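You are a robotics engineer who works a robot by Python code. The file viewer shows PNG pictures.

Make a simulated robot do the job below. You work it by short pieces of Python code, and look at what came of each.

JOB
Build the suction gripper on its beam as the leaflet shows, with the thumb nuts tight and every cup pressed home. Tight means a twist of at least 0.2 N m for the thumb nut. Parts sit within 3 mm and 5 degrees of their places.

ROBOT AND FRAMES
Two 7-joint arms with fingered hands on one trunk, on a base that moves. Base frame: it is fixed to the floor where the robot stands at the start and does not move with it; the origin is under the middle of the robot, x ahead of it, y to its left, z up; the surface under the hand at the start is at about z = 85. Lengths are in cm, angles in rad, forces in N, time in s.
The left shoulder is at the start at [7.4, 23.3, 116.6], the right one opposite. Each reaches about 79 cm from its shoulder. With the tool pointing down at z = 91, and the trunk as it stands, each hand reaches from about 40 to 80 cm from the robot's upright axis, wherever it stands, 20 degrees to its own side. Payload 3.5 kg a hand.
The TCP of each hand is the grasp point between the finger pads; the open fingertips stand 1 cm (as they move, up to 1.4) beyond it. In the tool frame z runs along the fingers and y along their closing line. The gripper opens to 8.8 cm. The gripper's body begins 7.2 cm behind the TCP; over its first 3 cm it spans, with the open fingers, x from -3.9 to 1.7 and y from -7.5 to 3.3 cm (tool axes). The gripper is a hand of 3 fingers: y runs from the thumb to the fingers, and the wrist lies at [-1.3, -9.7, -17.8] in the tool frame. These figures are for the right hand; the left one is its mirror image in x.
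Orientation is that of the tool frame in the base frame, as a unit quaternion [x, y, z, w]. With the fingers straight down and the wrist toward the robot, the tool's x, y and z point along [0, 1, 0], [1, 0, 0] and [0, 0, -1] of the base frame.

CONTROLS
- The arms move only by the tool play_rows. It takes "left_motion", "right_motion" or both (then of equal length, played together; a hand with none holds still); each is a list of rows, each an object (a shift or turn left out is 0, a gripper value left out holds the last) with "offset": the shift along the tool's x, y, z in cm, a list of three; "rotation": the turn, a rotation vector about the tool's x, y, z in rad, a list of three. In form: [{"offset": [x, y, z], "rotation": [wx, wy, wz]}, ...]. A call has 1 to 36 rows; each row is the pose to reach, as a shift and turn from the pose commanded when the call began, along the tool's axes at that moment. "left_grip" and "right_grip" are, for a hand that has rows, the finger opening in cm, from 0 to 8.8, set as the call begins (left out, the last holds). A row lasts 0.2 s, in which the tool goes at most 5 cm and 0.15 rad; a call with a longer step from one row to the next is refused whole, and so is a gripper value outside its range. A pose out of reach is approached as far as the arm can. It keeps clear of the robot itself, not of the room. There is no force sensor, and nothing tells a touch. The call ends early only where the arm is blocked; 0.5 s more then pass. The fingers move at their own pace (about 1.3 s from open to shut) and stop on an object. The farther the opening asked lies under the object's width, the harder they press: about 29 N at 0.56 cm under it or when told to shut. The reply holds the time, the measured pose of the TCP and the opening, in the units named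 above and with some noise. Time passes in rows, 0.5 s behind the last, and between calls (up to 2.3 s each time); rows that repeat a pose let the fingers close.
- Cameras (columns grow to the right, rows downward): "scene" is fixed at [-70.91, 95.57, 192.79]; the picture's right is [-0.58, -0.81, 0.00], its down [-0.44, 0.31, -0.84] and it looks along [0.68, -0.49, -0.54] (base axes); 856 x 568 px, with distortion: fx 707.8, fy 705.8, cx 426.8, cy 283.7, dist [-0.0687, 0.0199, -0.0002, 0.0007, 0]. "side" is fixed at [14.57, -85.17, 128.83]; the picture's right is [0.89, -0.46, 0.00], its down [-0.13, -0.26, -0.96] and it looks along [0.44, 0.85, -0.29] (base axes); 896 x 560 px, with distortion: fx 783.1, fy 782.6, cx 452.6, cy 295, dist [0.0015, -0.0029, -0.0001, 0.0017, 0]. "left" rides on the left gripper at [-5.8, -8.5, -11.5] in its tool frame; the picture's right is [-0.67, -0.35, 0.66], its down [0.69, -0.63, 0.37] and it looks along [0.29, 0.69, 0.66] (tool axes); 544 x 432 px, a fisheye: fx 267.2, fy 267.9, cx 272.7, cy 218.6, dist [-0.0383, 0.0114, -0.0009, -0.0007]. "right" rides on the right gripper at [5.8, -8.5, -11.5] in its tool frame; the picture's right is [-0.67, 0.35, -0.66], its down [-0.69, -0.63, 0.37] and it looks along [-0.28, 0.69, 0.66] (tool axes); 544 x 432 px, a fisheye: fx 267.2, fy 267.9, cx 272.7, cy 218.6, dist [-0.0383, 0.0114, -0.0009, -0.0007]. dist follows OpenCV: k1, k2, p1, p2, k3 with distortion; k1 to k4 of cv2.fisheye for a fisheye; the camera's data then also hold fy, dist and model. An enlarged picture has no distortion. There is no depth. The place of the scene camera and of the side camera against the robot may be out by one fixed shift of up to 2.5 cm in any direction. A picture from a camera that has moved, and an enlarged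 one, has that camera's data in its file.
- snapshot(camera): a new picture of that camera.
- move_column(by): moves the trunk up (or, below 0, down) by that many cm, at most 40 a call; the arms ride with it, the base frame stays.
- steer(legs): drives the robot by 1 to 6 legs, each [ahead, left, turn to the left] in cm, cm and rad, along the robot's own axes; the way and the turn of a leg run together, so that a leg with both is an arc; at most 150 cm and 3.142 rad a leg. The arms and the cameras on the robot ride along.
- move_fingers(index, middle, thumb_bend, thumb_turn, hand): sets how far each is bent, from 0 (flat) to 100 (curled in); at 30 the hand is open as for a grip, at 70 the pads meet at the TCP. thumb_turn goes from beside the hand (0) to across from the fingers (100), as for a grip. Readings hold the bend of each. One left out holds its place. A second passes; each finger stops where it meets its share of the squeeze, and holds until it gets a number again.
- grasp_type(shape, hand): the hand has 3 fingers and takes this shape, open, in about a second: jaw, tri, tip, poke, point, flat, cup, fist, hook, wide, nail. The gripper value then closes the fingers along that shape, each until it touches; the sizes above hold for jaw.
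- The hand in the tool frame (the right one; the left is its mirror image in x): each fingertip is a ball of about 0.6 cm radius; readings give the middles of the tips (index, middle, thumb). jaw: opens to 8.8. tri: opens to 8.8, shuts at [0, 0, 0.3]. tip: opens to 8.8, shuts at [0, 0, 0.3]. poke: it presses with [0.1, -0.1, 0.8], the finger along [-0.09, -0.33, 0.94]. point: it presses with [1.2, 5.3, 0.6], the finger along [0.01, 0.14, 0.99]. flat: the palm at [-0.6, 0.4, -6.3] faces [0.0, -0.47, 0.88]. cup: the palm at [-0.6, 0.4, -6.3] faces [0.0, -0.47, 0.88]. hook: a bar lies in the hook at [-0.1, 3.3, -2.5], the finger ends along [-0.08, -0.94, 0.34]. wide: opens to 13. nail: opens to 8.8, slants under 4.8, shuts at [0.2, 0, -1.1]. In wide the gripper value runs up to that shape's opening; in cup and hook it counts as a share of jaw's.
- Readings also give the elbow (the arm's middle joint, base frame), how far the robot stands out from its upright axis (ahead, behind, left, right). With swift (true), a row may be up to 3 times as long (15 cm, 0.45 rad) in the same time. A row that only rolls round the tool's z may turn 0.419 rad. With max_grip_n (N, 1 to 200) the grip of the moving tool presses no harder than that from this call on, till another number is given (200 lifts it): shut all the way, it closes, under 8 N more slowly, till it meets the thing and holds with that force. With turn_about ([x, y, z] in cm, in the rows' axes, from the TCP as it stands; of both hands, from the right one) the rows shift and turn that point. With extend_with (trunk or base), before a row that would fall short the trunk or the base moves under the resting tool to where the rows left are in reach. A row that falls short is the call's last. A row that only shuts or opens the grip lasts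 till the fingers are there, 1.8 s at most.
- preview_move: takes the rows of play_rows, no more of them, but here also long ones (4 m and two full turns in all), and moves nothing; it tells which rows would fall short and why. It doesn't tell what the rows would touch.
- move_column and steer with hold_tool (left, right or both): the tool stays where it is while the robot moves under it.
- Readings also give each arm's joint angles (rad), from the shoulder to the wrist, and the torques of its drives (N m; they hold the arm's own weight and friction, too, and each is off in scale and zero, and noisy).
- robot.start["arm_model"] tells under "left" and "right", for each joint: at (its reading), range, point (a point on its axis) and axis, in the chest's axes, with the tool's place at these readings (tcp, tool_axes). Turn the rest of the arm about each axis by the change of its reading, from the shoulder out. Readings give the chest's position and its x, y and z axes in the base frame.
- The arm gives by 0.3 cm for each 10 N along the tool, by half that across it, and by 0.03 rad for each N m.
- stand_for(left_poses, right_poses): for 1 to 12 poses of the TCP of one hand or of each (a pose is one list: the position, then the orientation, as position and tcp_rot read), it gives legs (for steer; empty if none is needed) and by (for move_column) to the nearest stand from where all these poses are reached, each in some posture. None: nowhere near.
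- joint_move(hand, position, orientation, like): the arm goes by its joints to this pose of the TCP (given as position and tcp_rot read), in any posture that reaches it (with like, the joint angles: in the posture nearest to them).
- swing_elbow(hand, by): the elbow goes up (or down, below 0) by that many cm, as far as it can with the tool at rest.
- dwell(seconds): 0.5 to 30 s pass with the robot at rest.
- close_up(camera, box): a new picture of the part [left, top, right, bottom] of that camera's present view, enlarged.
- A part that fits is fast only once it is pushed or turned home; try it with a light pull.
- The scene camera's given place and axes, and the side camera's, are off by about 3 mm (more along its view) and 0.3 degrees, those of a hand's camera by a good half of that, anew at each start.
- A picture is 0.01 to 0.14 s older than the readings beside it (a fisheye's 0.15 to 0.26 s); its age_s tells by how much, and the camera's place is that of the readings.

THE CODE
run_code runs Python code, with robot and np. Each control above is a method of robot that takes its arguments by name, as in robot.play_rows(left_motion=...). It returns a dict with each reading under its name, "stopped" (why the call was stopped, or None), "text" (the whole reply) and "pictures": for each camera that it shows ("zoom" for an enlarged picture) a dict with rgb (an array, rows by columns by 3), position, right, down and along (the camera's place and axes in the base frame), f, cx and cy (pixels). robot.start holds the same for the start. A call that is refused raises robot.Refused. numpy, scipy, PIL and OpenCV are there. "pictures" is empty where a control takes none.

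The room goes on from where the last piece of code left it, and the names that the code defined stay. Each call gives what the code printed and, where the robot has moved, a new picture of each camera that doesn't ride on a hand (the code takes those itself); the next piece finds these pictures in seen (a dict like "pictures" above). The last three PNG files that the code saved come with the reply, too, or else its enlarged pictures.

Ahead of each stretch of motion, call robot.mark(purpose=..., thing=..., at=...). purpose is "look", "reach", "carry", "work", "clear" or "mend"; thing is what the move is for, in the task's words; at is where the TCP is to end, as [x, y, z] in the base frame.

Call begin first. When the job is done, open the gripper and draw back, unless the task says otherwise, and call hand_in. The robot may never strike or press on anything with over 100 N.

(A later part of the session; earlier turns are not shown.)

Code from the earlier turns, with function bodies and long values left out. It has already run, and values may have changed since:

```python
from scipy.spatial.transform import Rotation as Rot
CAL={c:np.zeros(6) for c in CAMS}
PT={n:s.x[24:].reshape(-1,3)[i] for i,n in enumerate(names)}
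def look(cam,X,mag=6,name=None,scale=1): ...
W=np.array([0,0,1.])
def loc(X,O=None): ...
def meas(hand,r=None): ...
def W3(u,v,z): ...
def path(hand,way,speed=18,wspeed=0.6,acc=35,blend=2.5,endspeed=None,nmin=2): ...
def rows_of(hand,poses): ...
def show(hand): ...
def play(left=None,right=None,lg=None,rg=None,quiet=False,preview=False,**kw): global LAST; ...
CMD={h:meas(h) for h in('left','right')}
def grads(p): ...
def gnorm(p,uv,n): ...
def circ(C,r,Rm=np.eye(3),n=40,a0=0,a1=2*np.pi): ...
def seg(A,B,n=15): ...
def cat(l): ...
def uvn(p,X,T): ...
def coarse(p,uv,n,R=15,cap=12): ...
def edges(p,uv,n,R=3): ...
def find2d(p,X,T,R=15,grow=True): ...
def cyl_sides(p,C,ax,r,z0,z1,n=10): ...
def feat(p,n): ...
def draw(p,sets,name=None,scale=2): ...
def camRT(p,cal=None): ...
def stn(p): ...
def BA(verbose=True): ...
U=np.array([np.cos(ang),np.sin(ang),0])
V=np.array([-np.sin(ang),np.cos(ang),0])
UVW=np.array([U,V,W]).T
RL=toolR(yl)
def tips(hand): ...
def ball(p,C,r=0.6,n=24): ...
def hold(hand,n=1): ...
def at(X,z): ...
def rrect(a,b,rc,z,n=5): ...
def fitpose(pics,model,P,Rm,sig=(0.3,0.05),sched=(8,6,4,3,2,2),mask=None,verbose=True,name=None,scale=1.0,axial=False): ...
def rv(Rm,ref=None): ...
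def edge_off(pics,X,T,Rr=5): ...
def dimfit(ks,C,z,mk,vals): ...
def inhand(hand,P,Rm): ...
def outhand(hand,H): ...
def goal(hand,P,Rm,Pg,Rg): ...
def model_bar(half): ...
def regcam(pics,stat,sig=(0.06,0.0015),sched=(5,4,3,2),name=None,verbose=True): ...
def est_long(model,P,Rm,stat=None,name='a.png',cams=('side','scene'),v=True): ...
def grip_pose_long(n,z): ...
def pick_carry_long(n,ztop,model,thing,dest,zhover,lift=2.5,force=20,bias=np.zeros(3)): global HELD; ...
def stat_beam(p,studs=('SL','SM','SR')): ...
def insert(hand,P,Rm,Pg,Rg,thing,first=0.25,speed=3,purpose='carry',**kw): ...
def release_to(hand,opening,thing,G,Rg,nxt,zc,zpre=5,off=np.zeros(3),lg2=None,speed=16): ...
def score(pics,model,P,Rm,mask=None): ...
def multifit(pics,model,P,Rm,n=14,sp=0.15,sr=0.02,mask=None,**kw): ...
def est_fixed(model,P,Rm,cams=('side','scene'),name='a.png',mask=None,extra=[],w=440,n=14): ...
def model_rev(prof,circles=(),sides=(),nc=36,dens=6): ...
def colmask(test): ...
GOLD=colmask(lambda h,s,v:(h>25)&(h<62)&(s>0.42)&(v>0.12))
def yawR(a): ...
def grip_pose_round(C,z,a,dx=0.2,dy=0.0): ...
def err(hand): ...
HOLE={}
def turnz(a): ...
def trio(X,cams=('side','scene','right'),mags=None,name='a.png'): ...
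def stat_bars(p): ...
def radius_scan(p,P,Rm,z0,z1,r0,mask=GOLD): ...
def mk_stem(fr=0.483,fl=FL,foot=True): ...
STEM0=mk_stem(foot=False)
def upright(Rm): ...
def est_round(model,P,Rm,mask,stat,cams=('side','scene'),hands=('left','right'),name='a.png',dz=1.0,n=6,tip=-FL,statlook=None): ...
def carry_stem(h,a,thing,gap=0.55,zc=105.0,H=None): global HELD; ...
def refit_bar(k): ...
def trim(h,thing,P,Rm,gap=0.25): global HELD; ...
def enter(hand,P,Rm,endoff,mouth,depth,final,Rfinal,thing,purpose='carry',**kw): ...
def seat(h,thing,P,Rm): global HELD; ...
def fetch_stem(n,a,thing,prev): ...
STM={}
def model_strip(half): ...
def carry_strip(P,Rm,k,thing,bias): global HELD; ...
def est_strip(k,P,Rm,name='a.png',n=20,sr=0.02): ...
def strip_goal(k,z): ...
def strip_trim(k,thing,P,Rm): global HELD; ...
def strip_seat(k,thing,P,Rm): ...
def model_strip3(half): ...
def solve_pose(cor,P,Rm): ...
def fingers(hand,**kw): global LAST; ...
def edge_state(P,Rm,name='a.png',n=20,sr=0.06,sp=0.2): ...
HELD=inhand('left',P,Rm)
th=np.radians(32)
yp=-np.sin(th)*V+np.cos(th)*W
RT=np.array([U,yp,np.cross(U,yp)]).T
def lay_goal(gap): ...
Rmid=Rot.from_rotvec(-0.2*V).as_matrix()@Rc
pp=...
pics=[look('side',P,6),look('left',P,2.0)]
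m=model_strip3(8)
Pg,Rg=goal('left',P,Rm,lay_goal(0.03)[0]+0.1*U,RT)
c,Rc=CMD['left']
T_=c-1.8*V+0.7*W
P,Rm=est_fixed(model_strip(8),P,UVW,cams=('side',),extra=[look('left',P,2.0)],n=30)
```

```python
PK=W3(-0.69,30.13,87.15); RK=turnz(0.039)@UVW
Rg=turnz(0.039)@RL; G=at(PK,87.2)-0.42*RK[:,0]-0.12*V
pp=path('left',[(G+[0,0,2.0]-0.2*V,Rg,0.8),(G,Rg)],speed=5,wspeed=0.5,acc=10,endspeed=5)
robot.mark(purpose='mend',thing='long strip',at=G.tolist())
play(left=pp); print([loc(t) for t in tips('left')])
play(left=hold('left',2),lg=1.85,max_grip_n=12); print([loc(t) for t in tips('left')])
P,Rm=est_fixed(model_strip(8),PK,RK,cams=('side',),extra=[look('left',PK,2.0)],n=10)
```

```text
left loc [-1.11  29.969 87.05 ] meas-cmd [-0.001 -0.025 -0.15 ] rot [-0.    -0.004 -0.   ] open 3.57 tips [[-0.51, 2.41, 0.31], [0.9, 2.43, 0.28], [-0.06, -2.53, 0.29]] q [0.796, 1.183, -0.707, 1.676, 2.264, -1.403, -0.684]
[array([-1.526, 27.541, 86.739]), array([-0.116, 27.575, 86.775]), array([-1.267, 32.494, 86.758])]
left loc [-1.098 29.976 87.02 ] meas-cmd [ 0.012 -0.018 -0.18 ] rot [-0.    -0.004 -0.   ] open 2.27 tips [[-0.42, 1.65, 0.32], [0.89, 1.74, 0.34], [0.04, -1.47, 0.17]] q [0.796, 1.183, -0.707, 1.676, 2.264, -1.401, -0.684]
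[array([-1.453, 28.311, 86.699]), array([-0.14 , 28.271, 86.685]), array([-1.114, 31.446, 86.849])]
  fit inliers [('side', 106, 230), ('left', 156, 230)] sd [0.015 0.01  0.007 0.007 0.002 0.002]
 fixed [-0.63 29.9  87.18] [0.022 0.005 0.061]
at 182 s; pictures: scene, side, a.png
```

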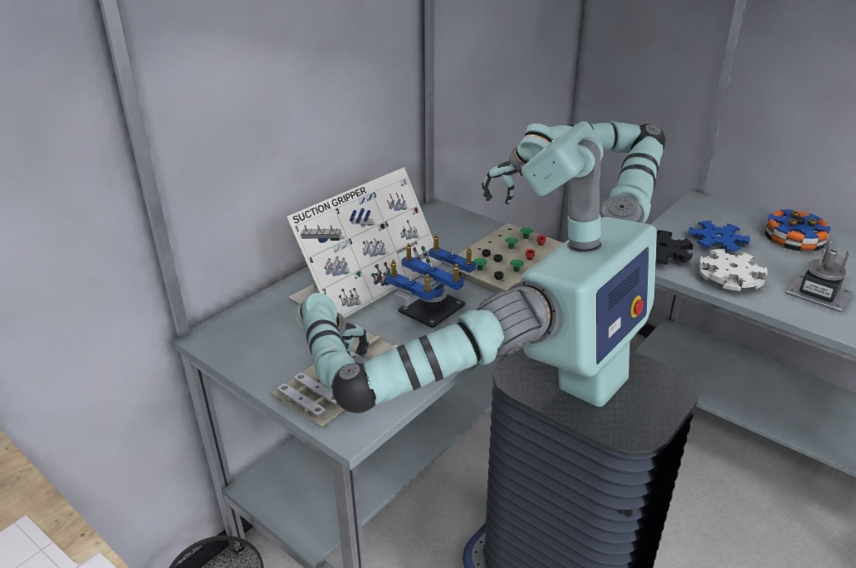

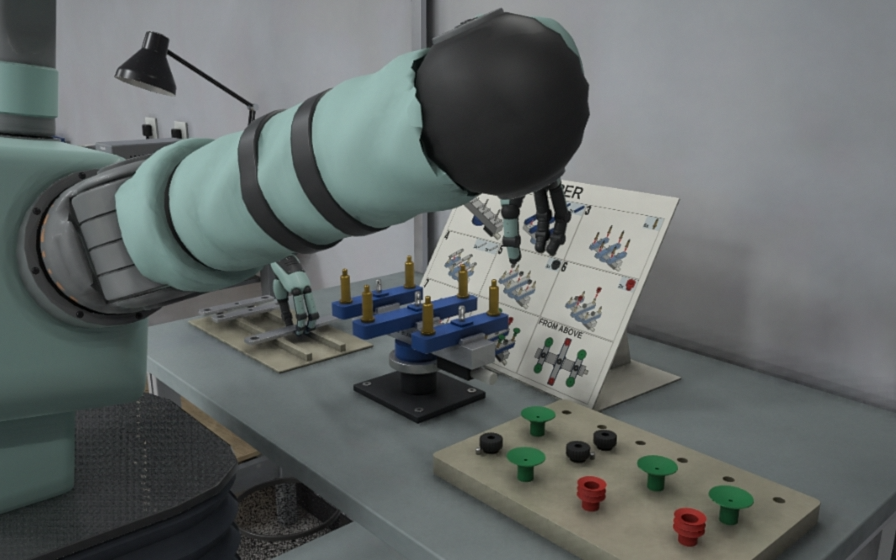

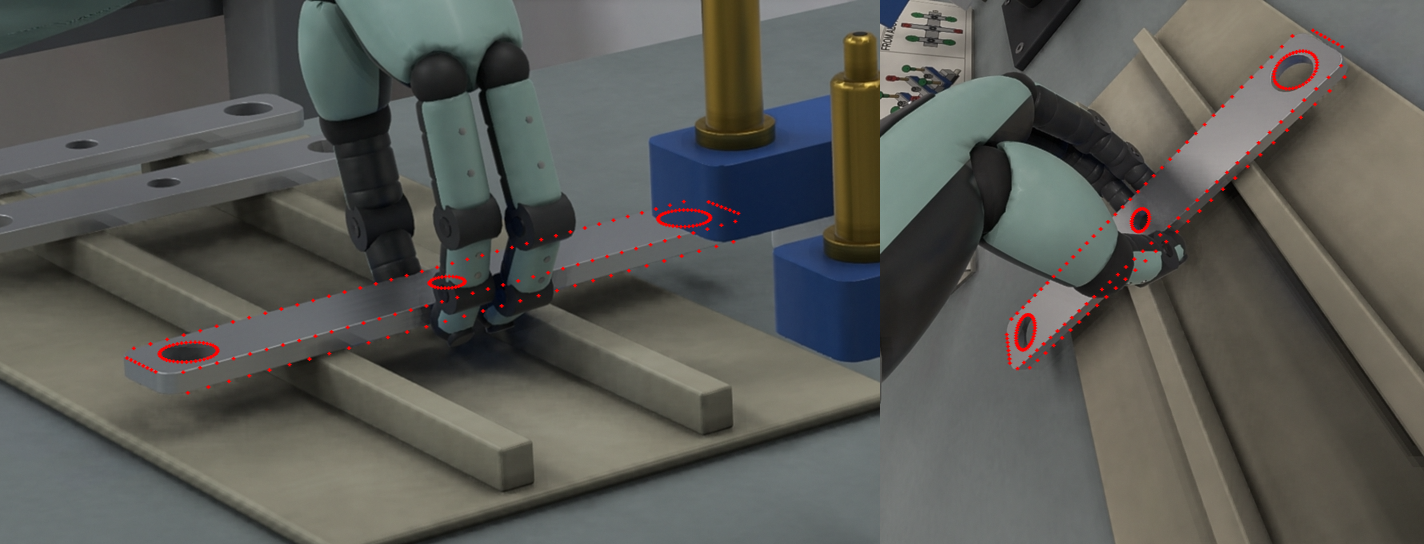

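```python
c,Rc=CMD['left']; T_=c+0.28*W
robot.mark(purpose='mend',thing='long strip',at=T_.tolist())
play(left=hold('left',2)+[(T_,Rc)]*2,lg=2.9,quiet=True); print([loc(t) for t in tips('left')])
play(left=hold('left',2),lg=1.85,max_grip_n=12); print([loc(t) for t in tips('left')])
P,Rm=est_fixed(model_strip(8),P,Rm,cams=('side',),extra=[look('left',PK,2.0)],n=10)
for h in('Mf','Mn'): STM[h]=est_round(STEM0,HOLE[h],UVW,GOLD,stat_bars,hands=(),tip=4.7,name=None,n=3,dz=2); print(loc(STM[h][0]))
refit_bar('M')
```

```text
[array([-1.384, 28.169, 87.13 ]), array([-0.111, 28.118, 87.175]), array([-1.183, 32.029, 87.239])]
left loc [-1.12  29.971 87.42 ] meas-cmd [-0.01  -0.022 -0.06 ] rot [-0.    -0.004 -0.   ] open 1.94 tips [[-0.55, 1.48, 0.36], [1.05, 1.5, 0.32], [0.02, -1.6, 0.24]] q [0.799, 1.189, -0.705, 1.681, 2.267, -1.405, -0.679]
[array([-1.611, 28.471, 87.059]), array([-0.012, 28.513, 87.105]), array([-1.161, 31.571, 87.179])]
  fit inliers [('side', 85, 230), ('left', 197, 230)] sd [0.012 0.01  0.009 0.009 0.003 0.002]
 fixed [-0.623 30.165 87.168] [-0.005 -0.008  0.07 ]
 fixed: end [  7.974  -0.106 101.86 ] tilt [-0.003 -0.002]
  fit inliers [('side', 80, 120), ('scene', 82, 120)] sd [0.017 0.022 0.014 0.009 0.006 0.05 ]
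 all:   end [  7.972  -0.101 101.859] tilt [-0.004  0.   ]
[ 7.989 -0.103 97.159]
 fixed: end [ -7.996   0.165 101.836] tilt [ 0.006 -0.003]
  fit inliers [('side', 45, 119), ('scene', 67, 119)] sd [0.019 0.025 0.013 0.009 0.007 0.05 ]
 all:   end [ -7.996   0.162 101.835] tilt [ 0.005 -0.005]
[-8.022  0.186 97.135]
  fit inliers [('side', 123, 224), ('scene', 143, 224)] sd [0.015 0.012 0.006 0.004 0.001 0.002]
 fixed [-0.004  0.007 97.146] [ 0.001 -0.    -0.019]
at 186 s; pictures: scene, side, a.png
```

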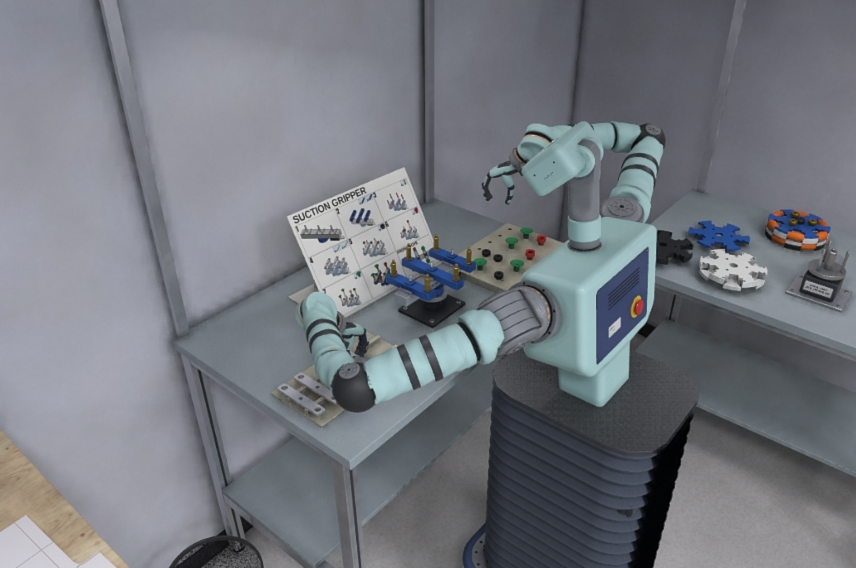

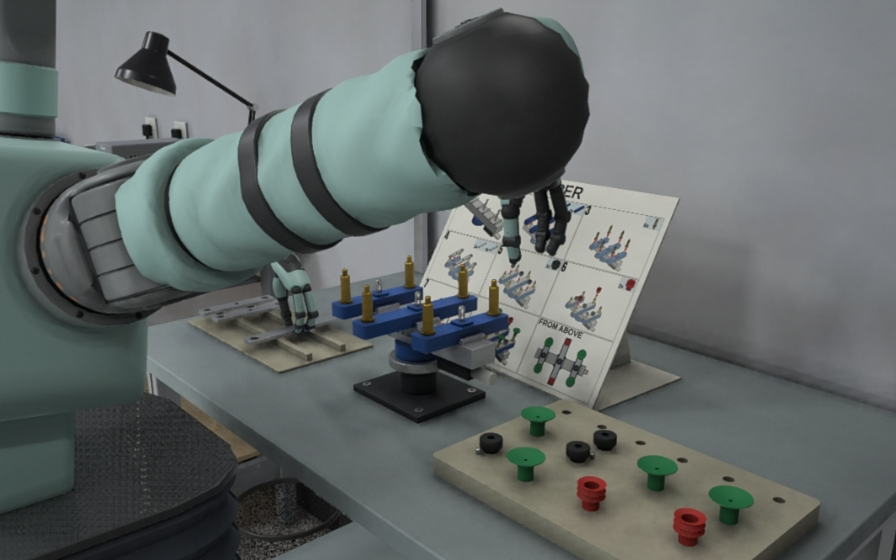

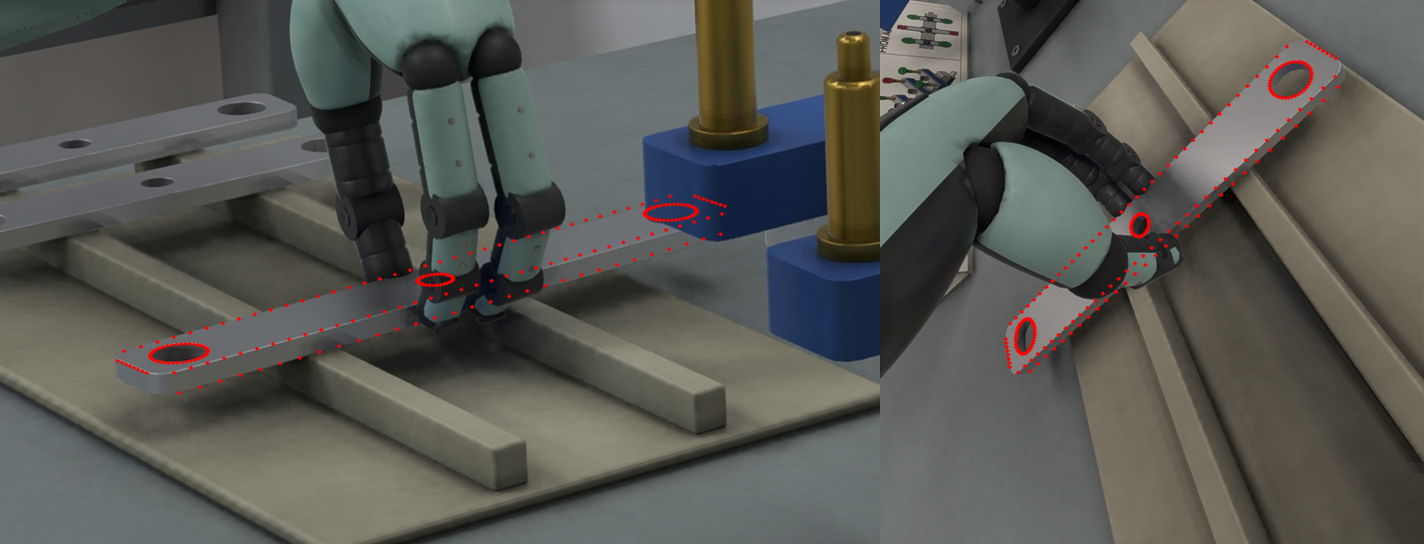

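```python
def carry_strip(P,Rm,k,thing,bias,purpose='carry'):
    global HELD
    HELD=inhand('left',P,Rm)
    Pt,Rt=strip_goal(k,101.86+0.58+0.5)
    Pg,Rg=goal('left',P,Rm,Pt+bias,Rt); c=CMD['left'][0]
    pp=path('left',[(at(c,Pg[2]+3),None,8),(Pg+[0,0,3],None,2.5),(Pg,Rg)],speed=14,acc=12,endspeed=12)
    robot.mark(purpose=purpose,thing=thing,at=Pg.tolist())
    play(left=pp)
    P,Rm=est_strip(k,*outhand('left',HELD),sr=0.03); HELD=inhand('left',P,Rm); return P,Rm
P,Rm=carry_strip(P,Rm,'M','long strip',0.1*U)
```

```text
left loc [ -0.479  -0.35  103.3  ] meas-cmd [-0.069 -0.252  0.045] rot [-0.001 -0.006 -0.   ] open 1.87 tips [[-0.57, 1.52, 0.41], [0.9, 1.56, 0.35], [-0.01, -1.73, 0.23]] q [1.518, 0.621, -0.96, 1.571, 2.15, -1.47, 0.023]
  fit inliers [('side', 145, 230), ('scene', 196, 230)] sd [0.013 0.012 0.005 0.005 0.001 0.002]
 strip [ -0.016  -0.229 102.902] [ 0.023  0.044 -0.035]
   hole - stem f [-0.    -0.401  0.692]
   hole - stem n [-0.008 -0.118  1.418]
at 191 s; pictures: scene, side, a.png
```

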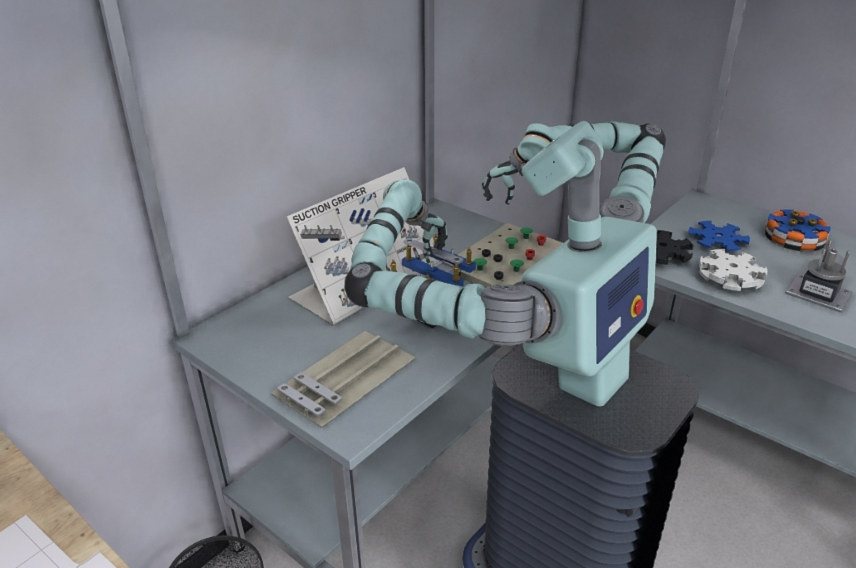

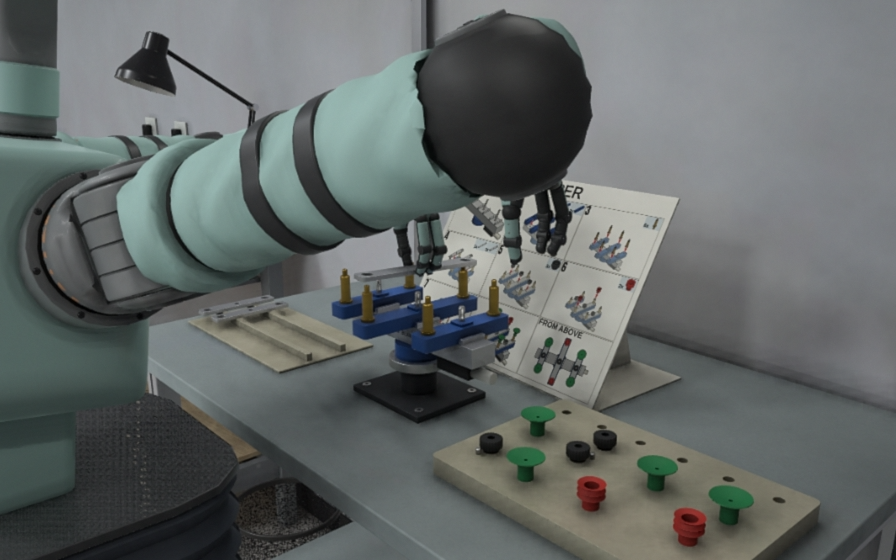

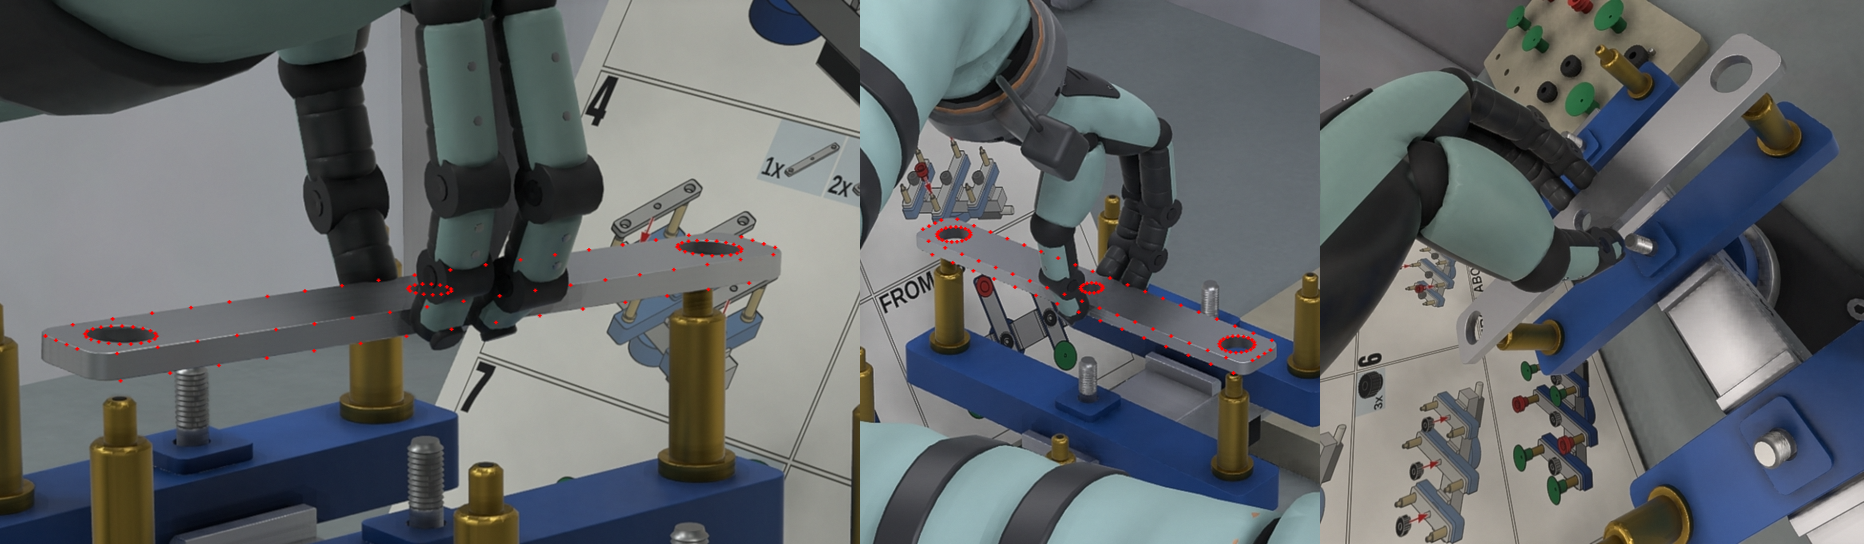

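```python
def strip_trim(k,thing,P,Rm,z=101.75,drop=0.15):
    global HELD
    HELD=inhand('left',P,Rm)
    P1,R1=goal('left',P,Rm,*strip_goal(k,P[2]-drop)); P2,R2=goal('left',P,Rm,*strip_goal(k,z))
    robot.mark(purpose='carry',thing=thing,at=P2.tolist())
    play(left=path('left',[(P1,R1,0.1),(P2,R2)],speed=2,wspeed=0.15,acc=6))
    P,Rm=est_strip(k,*outhand('left',HELD)); HELD=inhand('left',P,Rm); return P,Rm
P,Rm=strip_trim('M','long strip',P,Rm)
```

```text
left loc [ -0.579   0.018 102.02 ] meas-cmd [-0.154 -0.148 -0.062] rot [-0.001 -0.001 -0.002] open 2.02 tips [[-0.49, 1.5, 0.3], [0.9, 1.56, 0.35], [0.0, -1.59, 0.2]] q [1.47, 0.642, -0.953, 1.634, 2.065, -1.412, 0.021]
  fit inliers [('side', 145, 230), ('scene', 190, 230)] sd [0.012 0.012 0.005 0.005 0.001 0.002]
 strip [ -0.047   0.047 101.643] [-0.001  0.021 -0.017]
   hole - stem f [-0.022  0.012 -0.383]
   hole - stem n [-0.048  0.021 -0.024]
at 193 s; pictures: scene, side, a.png
```

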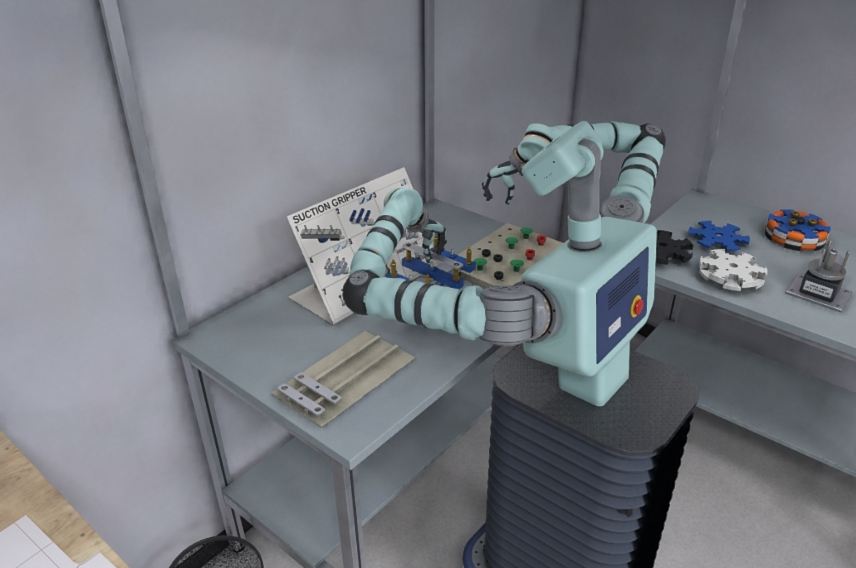

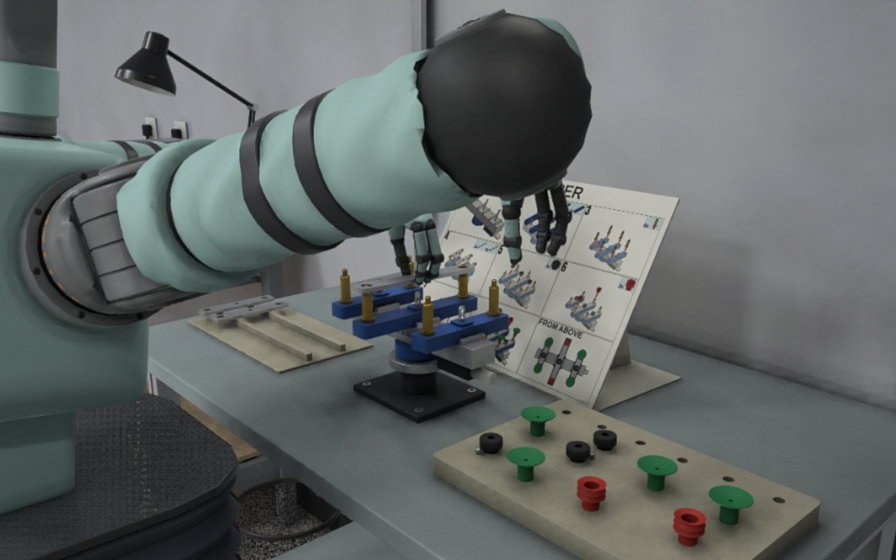

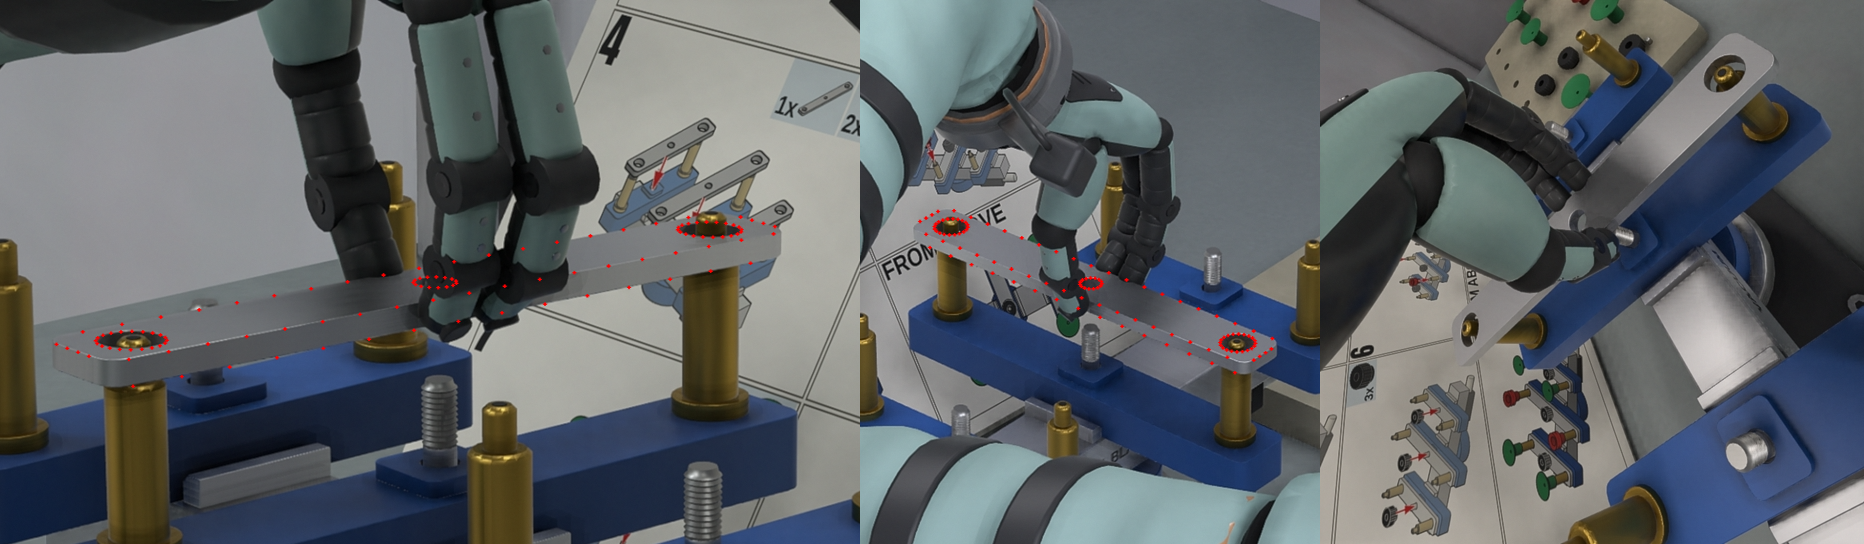

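```python
c,Rc=CMD['left']; T_=c-0.8*W+0.03*U
robot.mark(purpose='carry',thing='long strip',at=T_.tolist())
play(left=path('left',[(T_,Rc)],speed=1.2,acc=4))
P,Rm=est_strip('M',*outhand('left',HELD)); HELD=inhand('left',P,Rm)
```

```text
left loc [ -0.616   0.152 101.17 ] meas-cmd [-0.221 -0.014 -0.112] rot [-0.001 -0.001 -0.002] open 2.04 tips [[-0.49, 1.5, 0.3], [0.9, 1.56, 0.35], [0.09, -1.7, 0.23]] q [1.454, 0.641, -0.956, 1.635, 2.051, -1.403, 0.012]
  fit inliers [('side', 132, 230), ('scene', 179, 230)] sd [0.014 0.013 0.006 0.006 0.002 0.002]
 strip [ -0.003   0.179 100.969] [-0.009  0.058 -0.02 ]
   hole - stem f [ 0.01   0.115 -1.349]
   hole - stem n [ 0.008  0.182 -0.406]
at 195 s; pictures: scene, side, a.png
```

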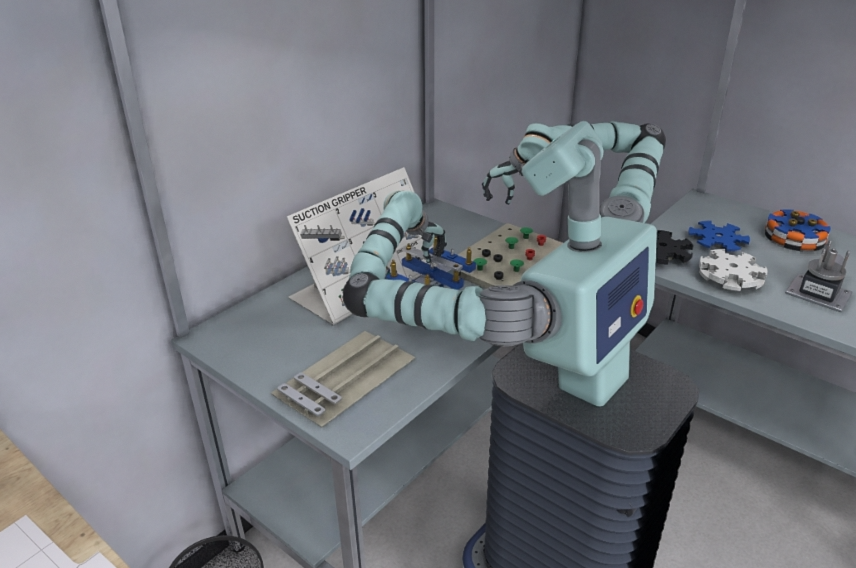

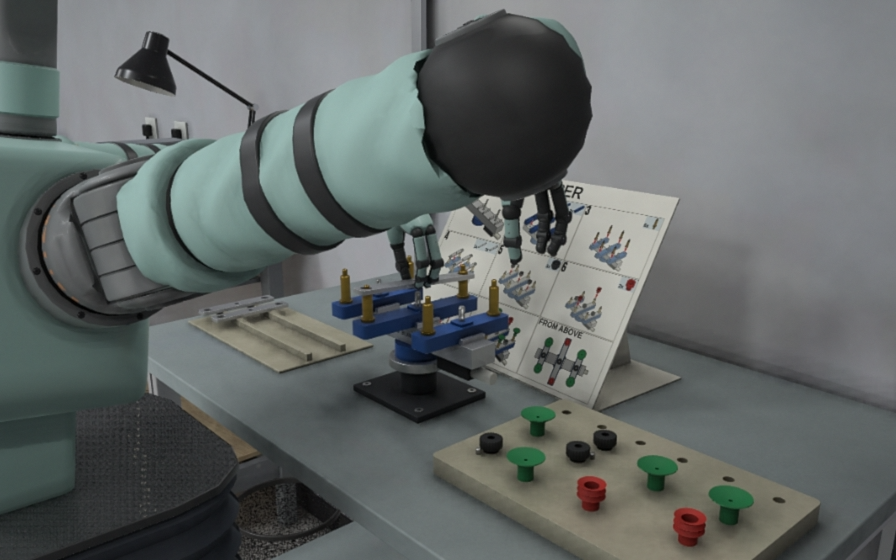

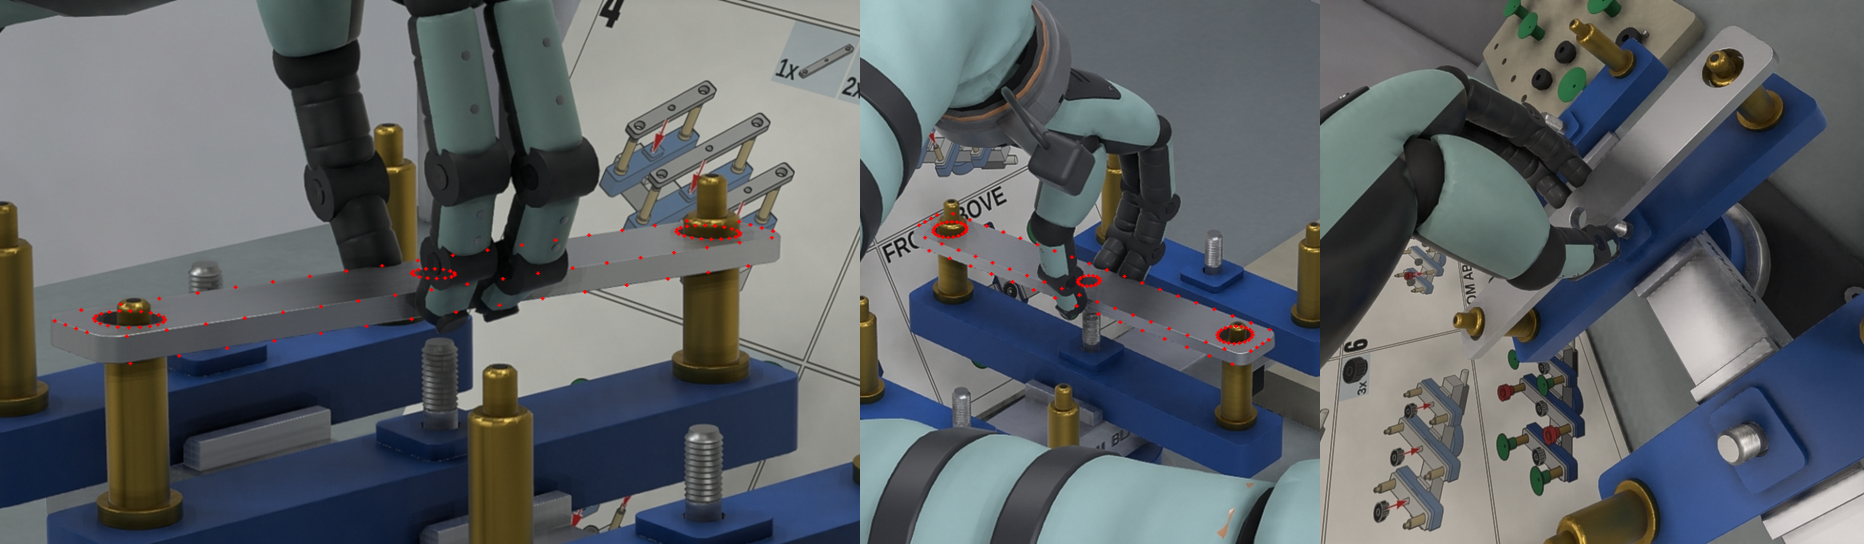

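```python
c,Rc=CMD['left']; T_=c-0.19*V
robot.mark(purpose='carry',thing='long strip',at=T_.tolist())
play(left=path('left',[(T_,Rc)],speed=1,acc=4))
P,Rm=est_strip('M',*outhand('left',HELD)); HELD=inhand('left',P,Rm)
def stem_top(h):
    m=model_rev([(0,.63),(3.58,.63),(3.7,.53),(3.701,.34),(4.56,.34),(4.69,.2)],[(4.7,.15),(0.39,.87)],[(.65,3.45,.632),(3.85,4.45,.34)],dens=9)
    return est_round(m,STM[h][0],UVW,GOLD,stat_bars,hands=(),tip=3.7,name=None,n=4,dz=2)
for h in('Mf','Mn'): STM[h]=stem_top(h)
```

```text
left loc [ -0.512   0.073 101.28 ] meas-cmd [-0.118  0.097 -0.002] rot [-0.001  0.001 -0.   ] open 2.04 tips [[-0.49, 1.5, 0.3], [0.9, 1.56, 0.35], [0.09, -1.7, 0.23]] q [1.456, 0.635, -0.956, 1.632, 2.049, -1.403, 0.012]
  fit inliers [('side', 142, 230), ('scene', 186, 230)] sd [0.012 0.012 0.005 0.005 0.001 0.002]
 strip [ -0.01   -0.003 100.91 ] [-0.008  0.032 -0.022]
   hole - stem f [ 0.012 -0.082 -1.203]
   hole - stem n [-0.008  0.016 -0.672]
 fixed: end [  7.967  -0.116 100.87 ] tilt [-0.004 -0.005]
  fit inliers [('side', 66, 96), ('scene', 56, 96)] sd [0.017 0.024 0.014 0.009 0.007 0.05 ]
 all:   end [  7.969  -0.119 100.87 ] tilt [-0.004 -0.005]
 fixed: end [ -8.007   0.18  100.856] tilt [ 0.006 -0.001]
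  fit inliers [('side', 45, 95), ('scene', 58, 95)] sd [0.018 0.025 0.015 0.01  0.006 0.05 ]
 all:   end [ -8.008   0.18  100.858] tilt [ 0.005 -0.001]
at 195 s; pictures: scene, side, a.png
```

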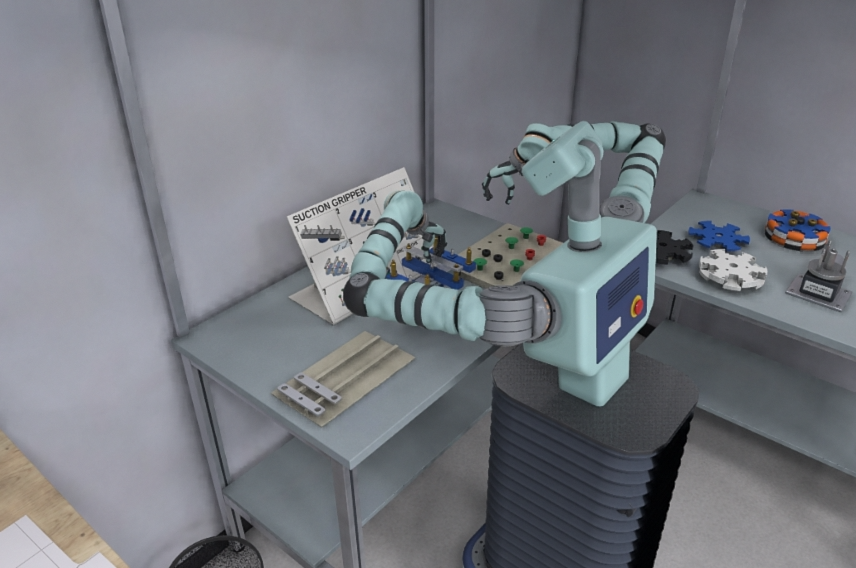

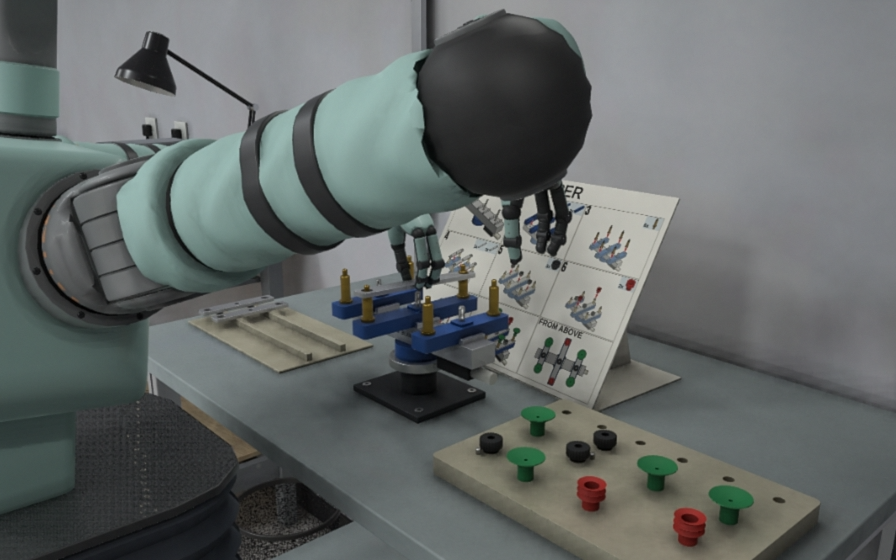

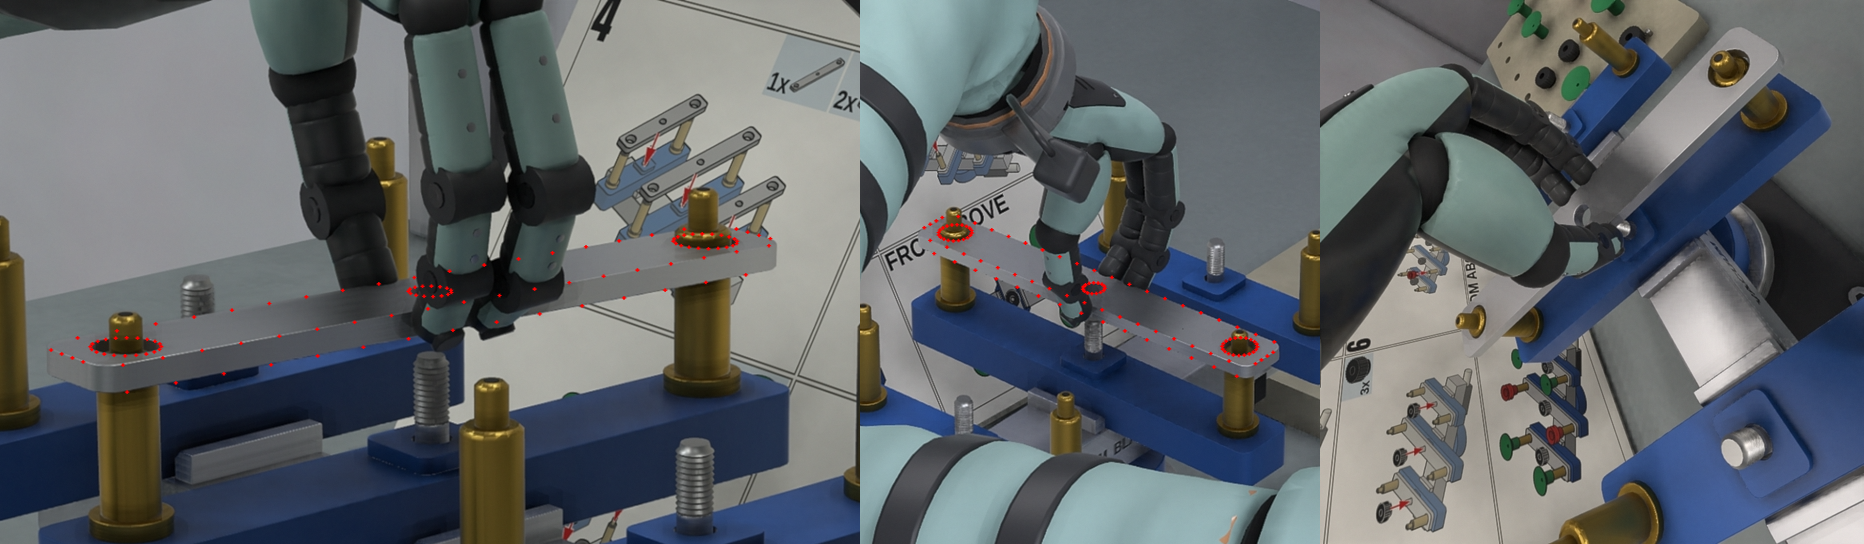

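```python
def strip_step(k,thing,P,Rm,z,lat=1.0):
    global HELD
    HELD=inhand('left',P,Rm); c,Rc=CMD['left']; d=at(PT['S'+k],z)-P; d[:2]*=lat
    robot.mark(purpose='carry',thing=thing,at=(c+d).tolist())
    play(left=path('left',[(c+d,Rc)],speed=1.5,acc=4))
    P,Rm=est_strip(k,*outhand('left',HELD)); HELD=inhand('left',P,Rm); return P,Rm
P,Rm=strip_step('M','long strip',P,Rm,99.7)
if P[2]<99.85 and np.hypot(*(P-PT['SM'])[:2])<0.15: P,Rm=strip_step('M','long strip',P,Rm,98.4)
```

```text
left loc [ -0.519   0.126 100.11 ] meas-cmd [-0.134  0.148  0.037] rot [-0.001  0.001 -0.   ] open 2.04 tips [[-0.49, 1.5, 0.3], [0.88, 1.59, 0.25], [0.09, -1.7, 0.23]] q [1.431, 0.63, -0.963, 1.634, 2.025, -1.389, -0.002]
  fit inliers [('side', 138, 230), ('scene', 163, 230)] sd [0.013 0.012 0.005 0.005 0.001 0.002]
 strip [-0.008  0.069 99.762] [-0.017  0.021 -0.01 ]
   hole - stem f [ 0.025  0.113 -2.273]
   hole - stem n [-0.003 -0.03  -1.93 ]
left loc [-0.672 -0.102 98.71 ] meas-cmd [-0.296 -0.011 -0.   ] rot [-0.003 -0.001 -0.002] open 2.05 tips [[-0.49, 1.5, 0.3], [0.88, 1.59, 0.25], [0.09, -1.7, 0.23]] q [1.407, 0.62, -0.97, 1.632, 1.995, -1.37, -0.014]
  fit inliers [('side', 151, 230), ('scene', 168, 230)] sd [0.013 0.012 0.005 0.005 0.001 0.002]
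 strip [-0.025 -0.086 98.39 ] [-0.013  0.026 -0.014]
   hole - stem f [ 0.007 -0.074 -3.689]
   hole - stem n [-0.019 -0.153 -3.259]
at 198 s; pictures: scene, side, a.png
```

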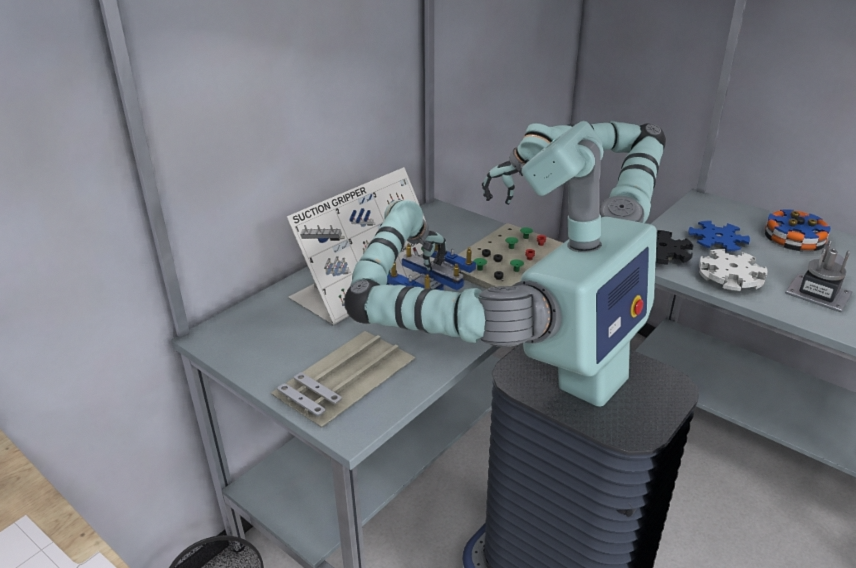

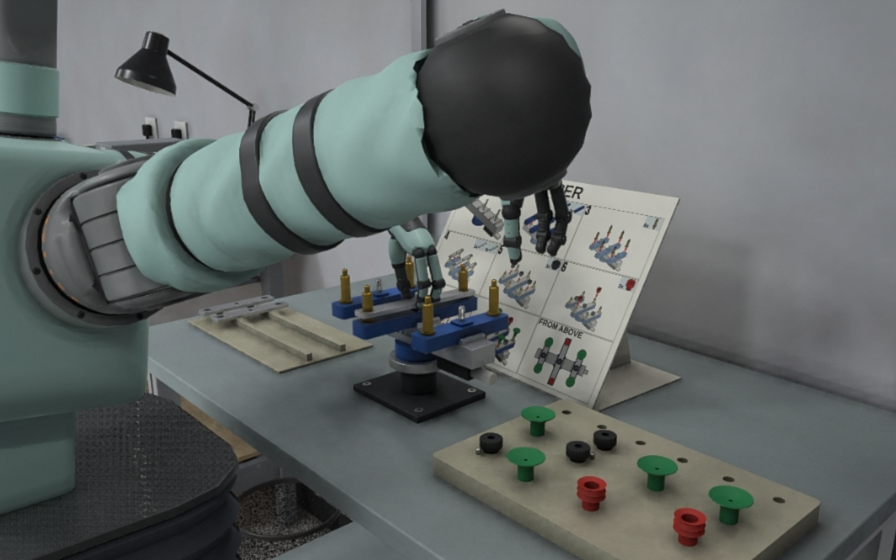

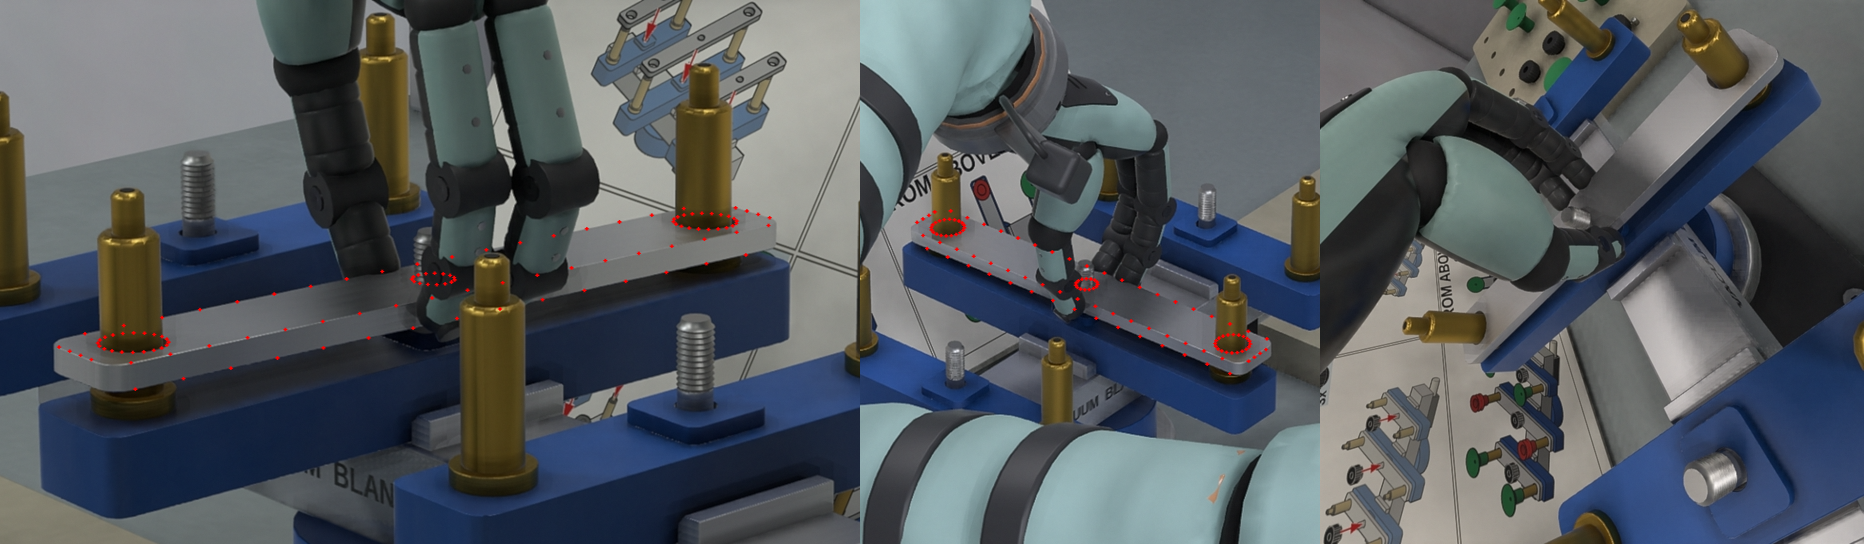

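```python
G=at(PT['K2c'],87.35)-0.05*U-0.1*V
release_to('left',3.6,'long strip',G,RL,'short strip',105,zpre=4,off=-6*V,speed=20)
print([loc(t) for t in tips('left')])
STRIP={}
STRIP['M']=est_strip('M',W3(0,0,98.13),turnz(-0.015)@UVW,n=5)
p=look('left',PT['K2c'],2.2); regcam([p],lambda p:cat([(lambda XT:(XT[0]@UVW.T+at(PT[b+'c'],87.15),XT[1]@UVW.T))(model_strip(5.5)(UVW.T@(camRT(p)[1]-PT[b+'c']))) for b in('K1','K2')]),sig=(0.1,0.002),sched=(8,6,4,3,2),name='b.png')
def true_tcp(hand,p):
    """TCP from the registered hand camera"""
    R1,t1=camRT(p); k=stn(p); sv=CAL[k]; CAL[k]=np.zeros(6); R0,t0=camRT(p); CAL[k]=sv
    Pm,Rt=meas(hand); D=R1@R0.T; return t1+D@(Pm-t0),D@Rt
print(loc(true_tcp('left',p)[0]))
```

```text
left loc [-2.015 42.744 87.25 ] meas-cmd [ 0.058 -0.22  -0.1  ] rot [-0.002  0.     0.   ] open 3.48 tips [[-0.49, 2.27, 0.33], [0.89, 2.33, 0.43], [-0.03, -2.5, 0.29]] q [0.679, 1.314, -0.602, 1.426, 2.532, -1.63, -0.995]
[array([-2.504, 40.474, 86.925]), array([-1.124, 40.414, 86.824]), array([-2.045, 45.244, 86.955])]
  fit inliers [('side', 160, 230), ('scene', 181, 230)] sd [0.011 0.01  0.005 0.005 0.001 0.002]
 strip [-0.026 -0.065 98.154] [ 0.001  0.    -0.016]
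   hole - stem f [ 0.008 -0.068 -3.718]
   hole - stem n [-0.022 -0.116 -3.701]
  reg left [-0.052 -0.095 -0.076] [-0.465 -0.666 -1.421] inl 344
[-2.058 42.722 87.371]
at 205 s; pictures: scene, side, a.png, b.png
```

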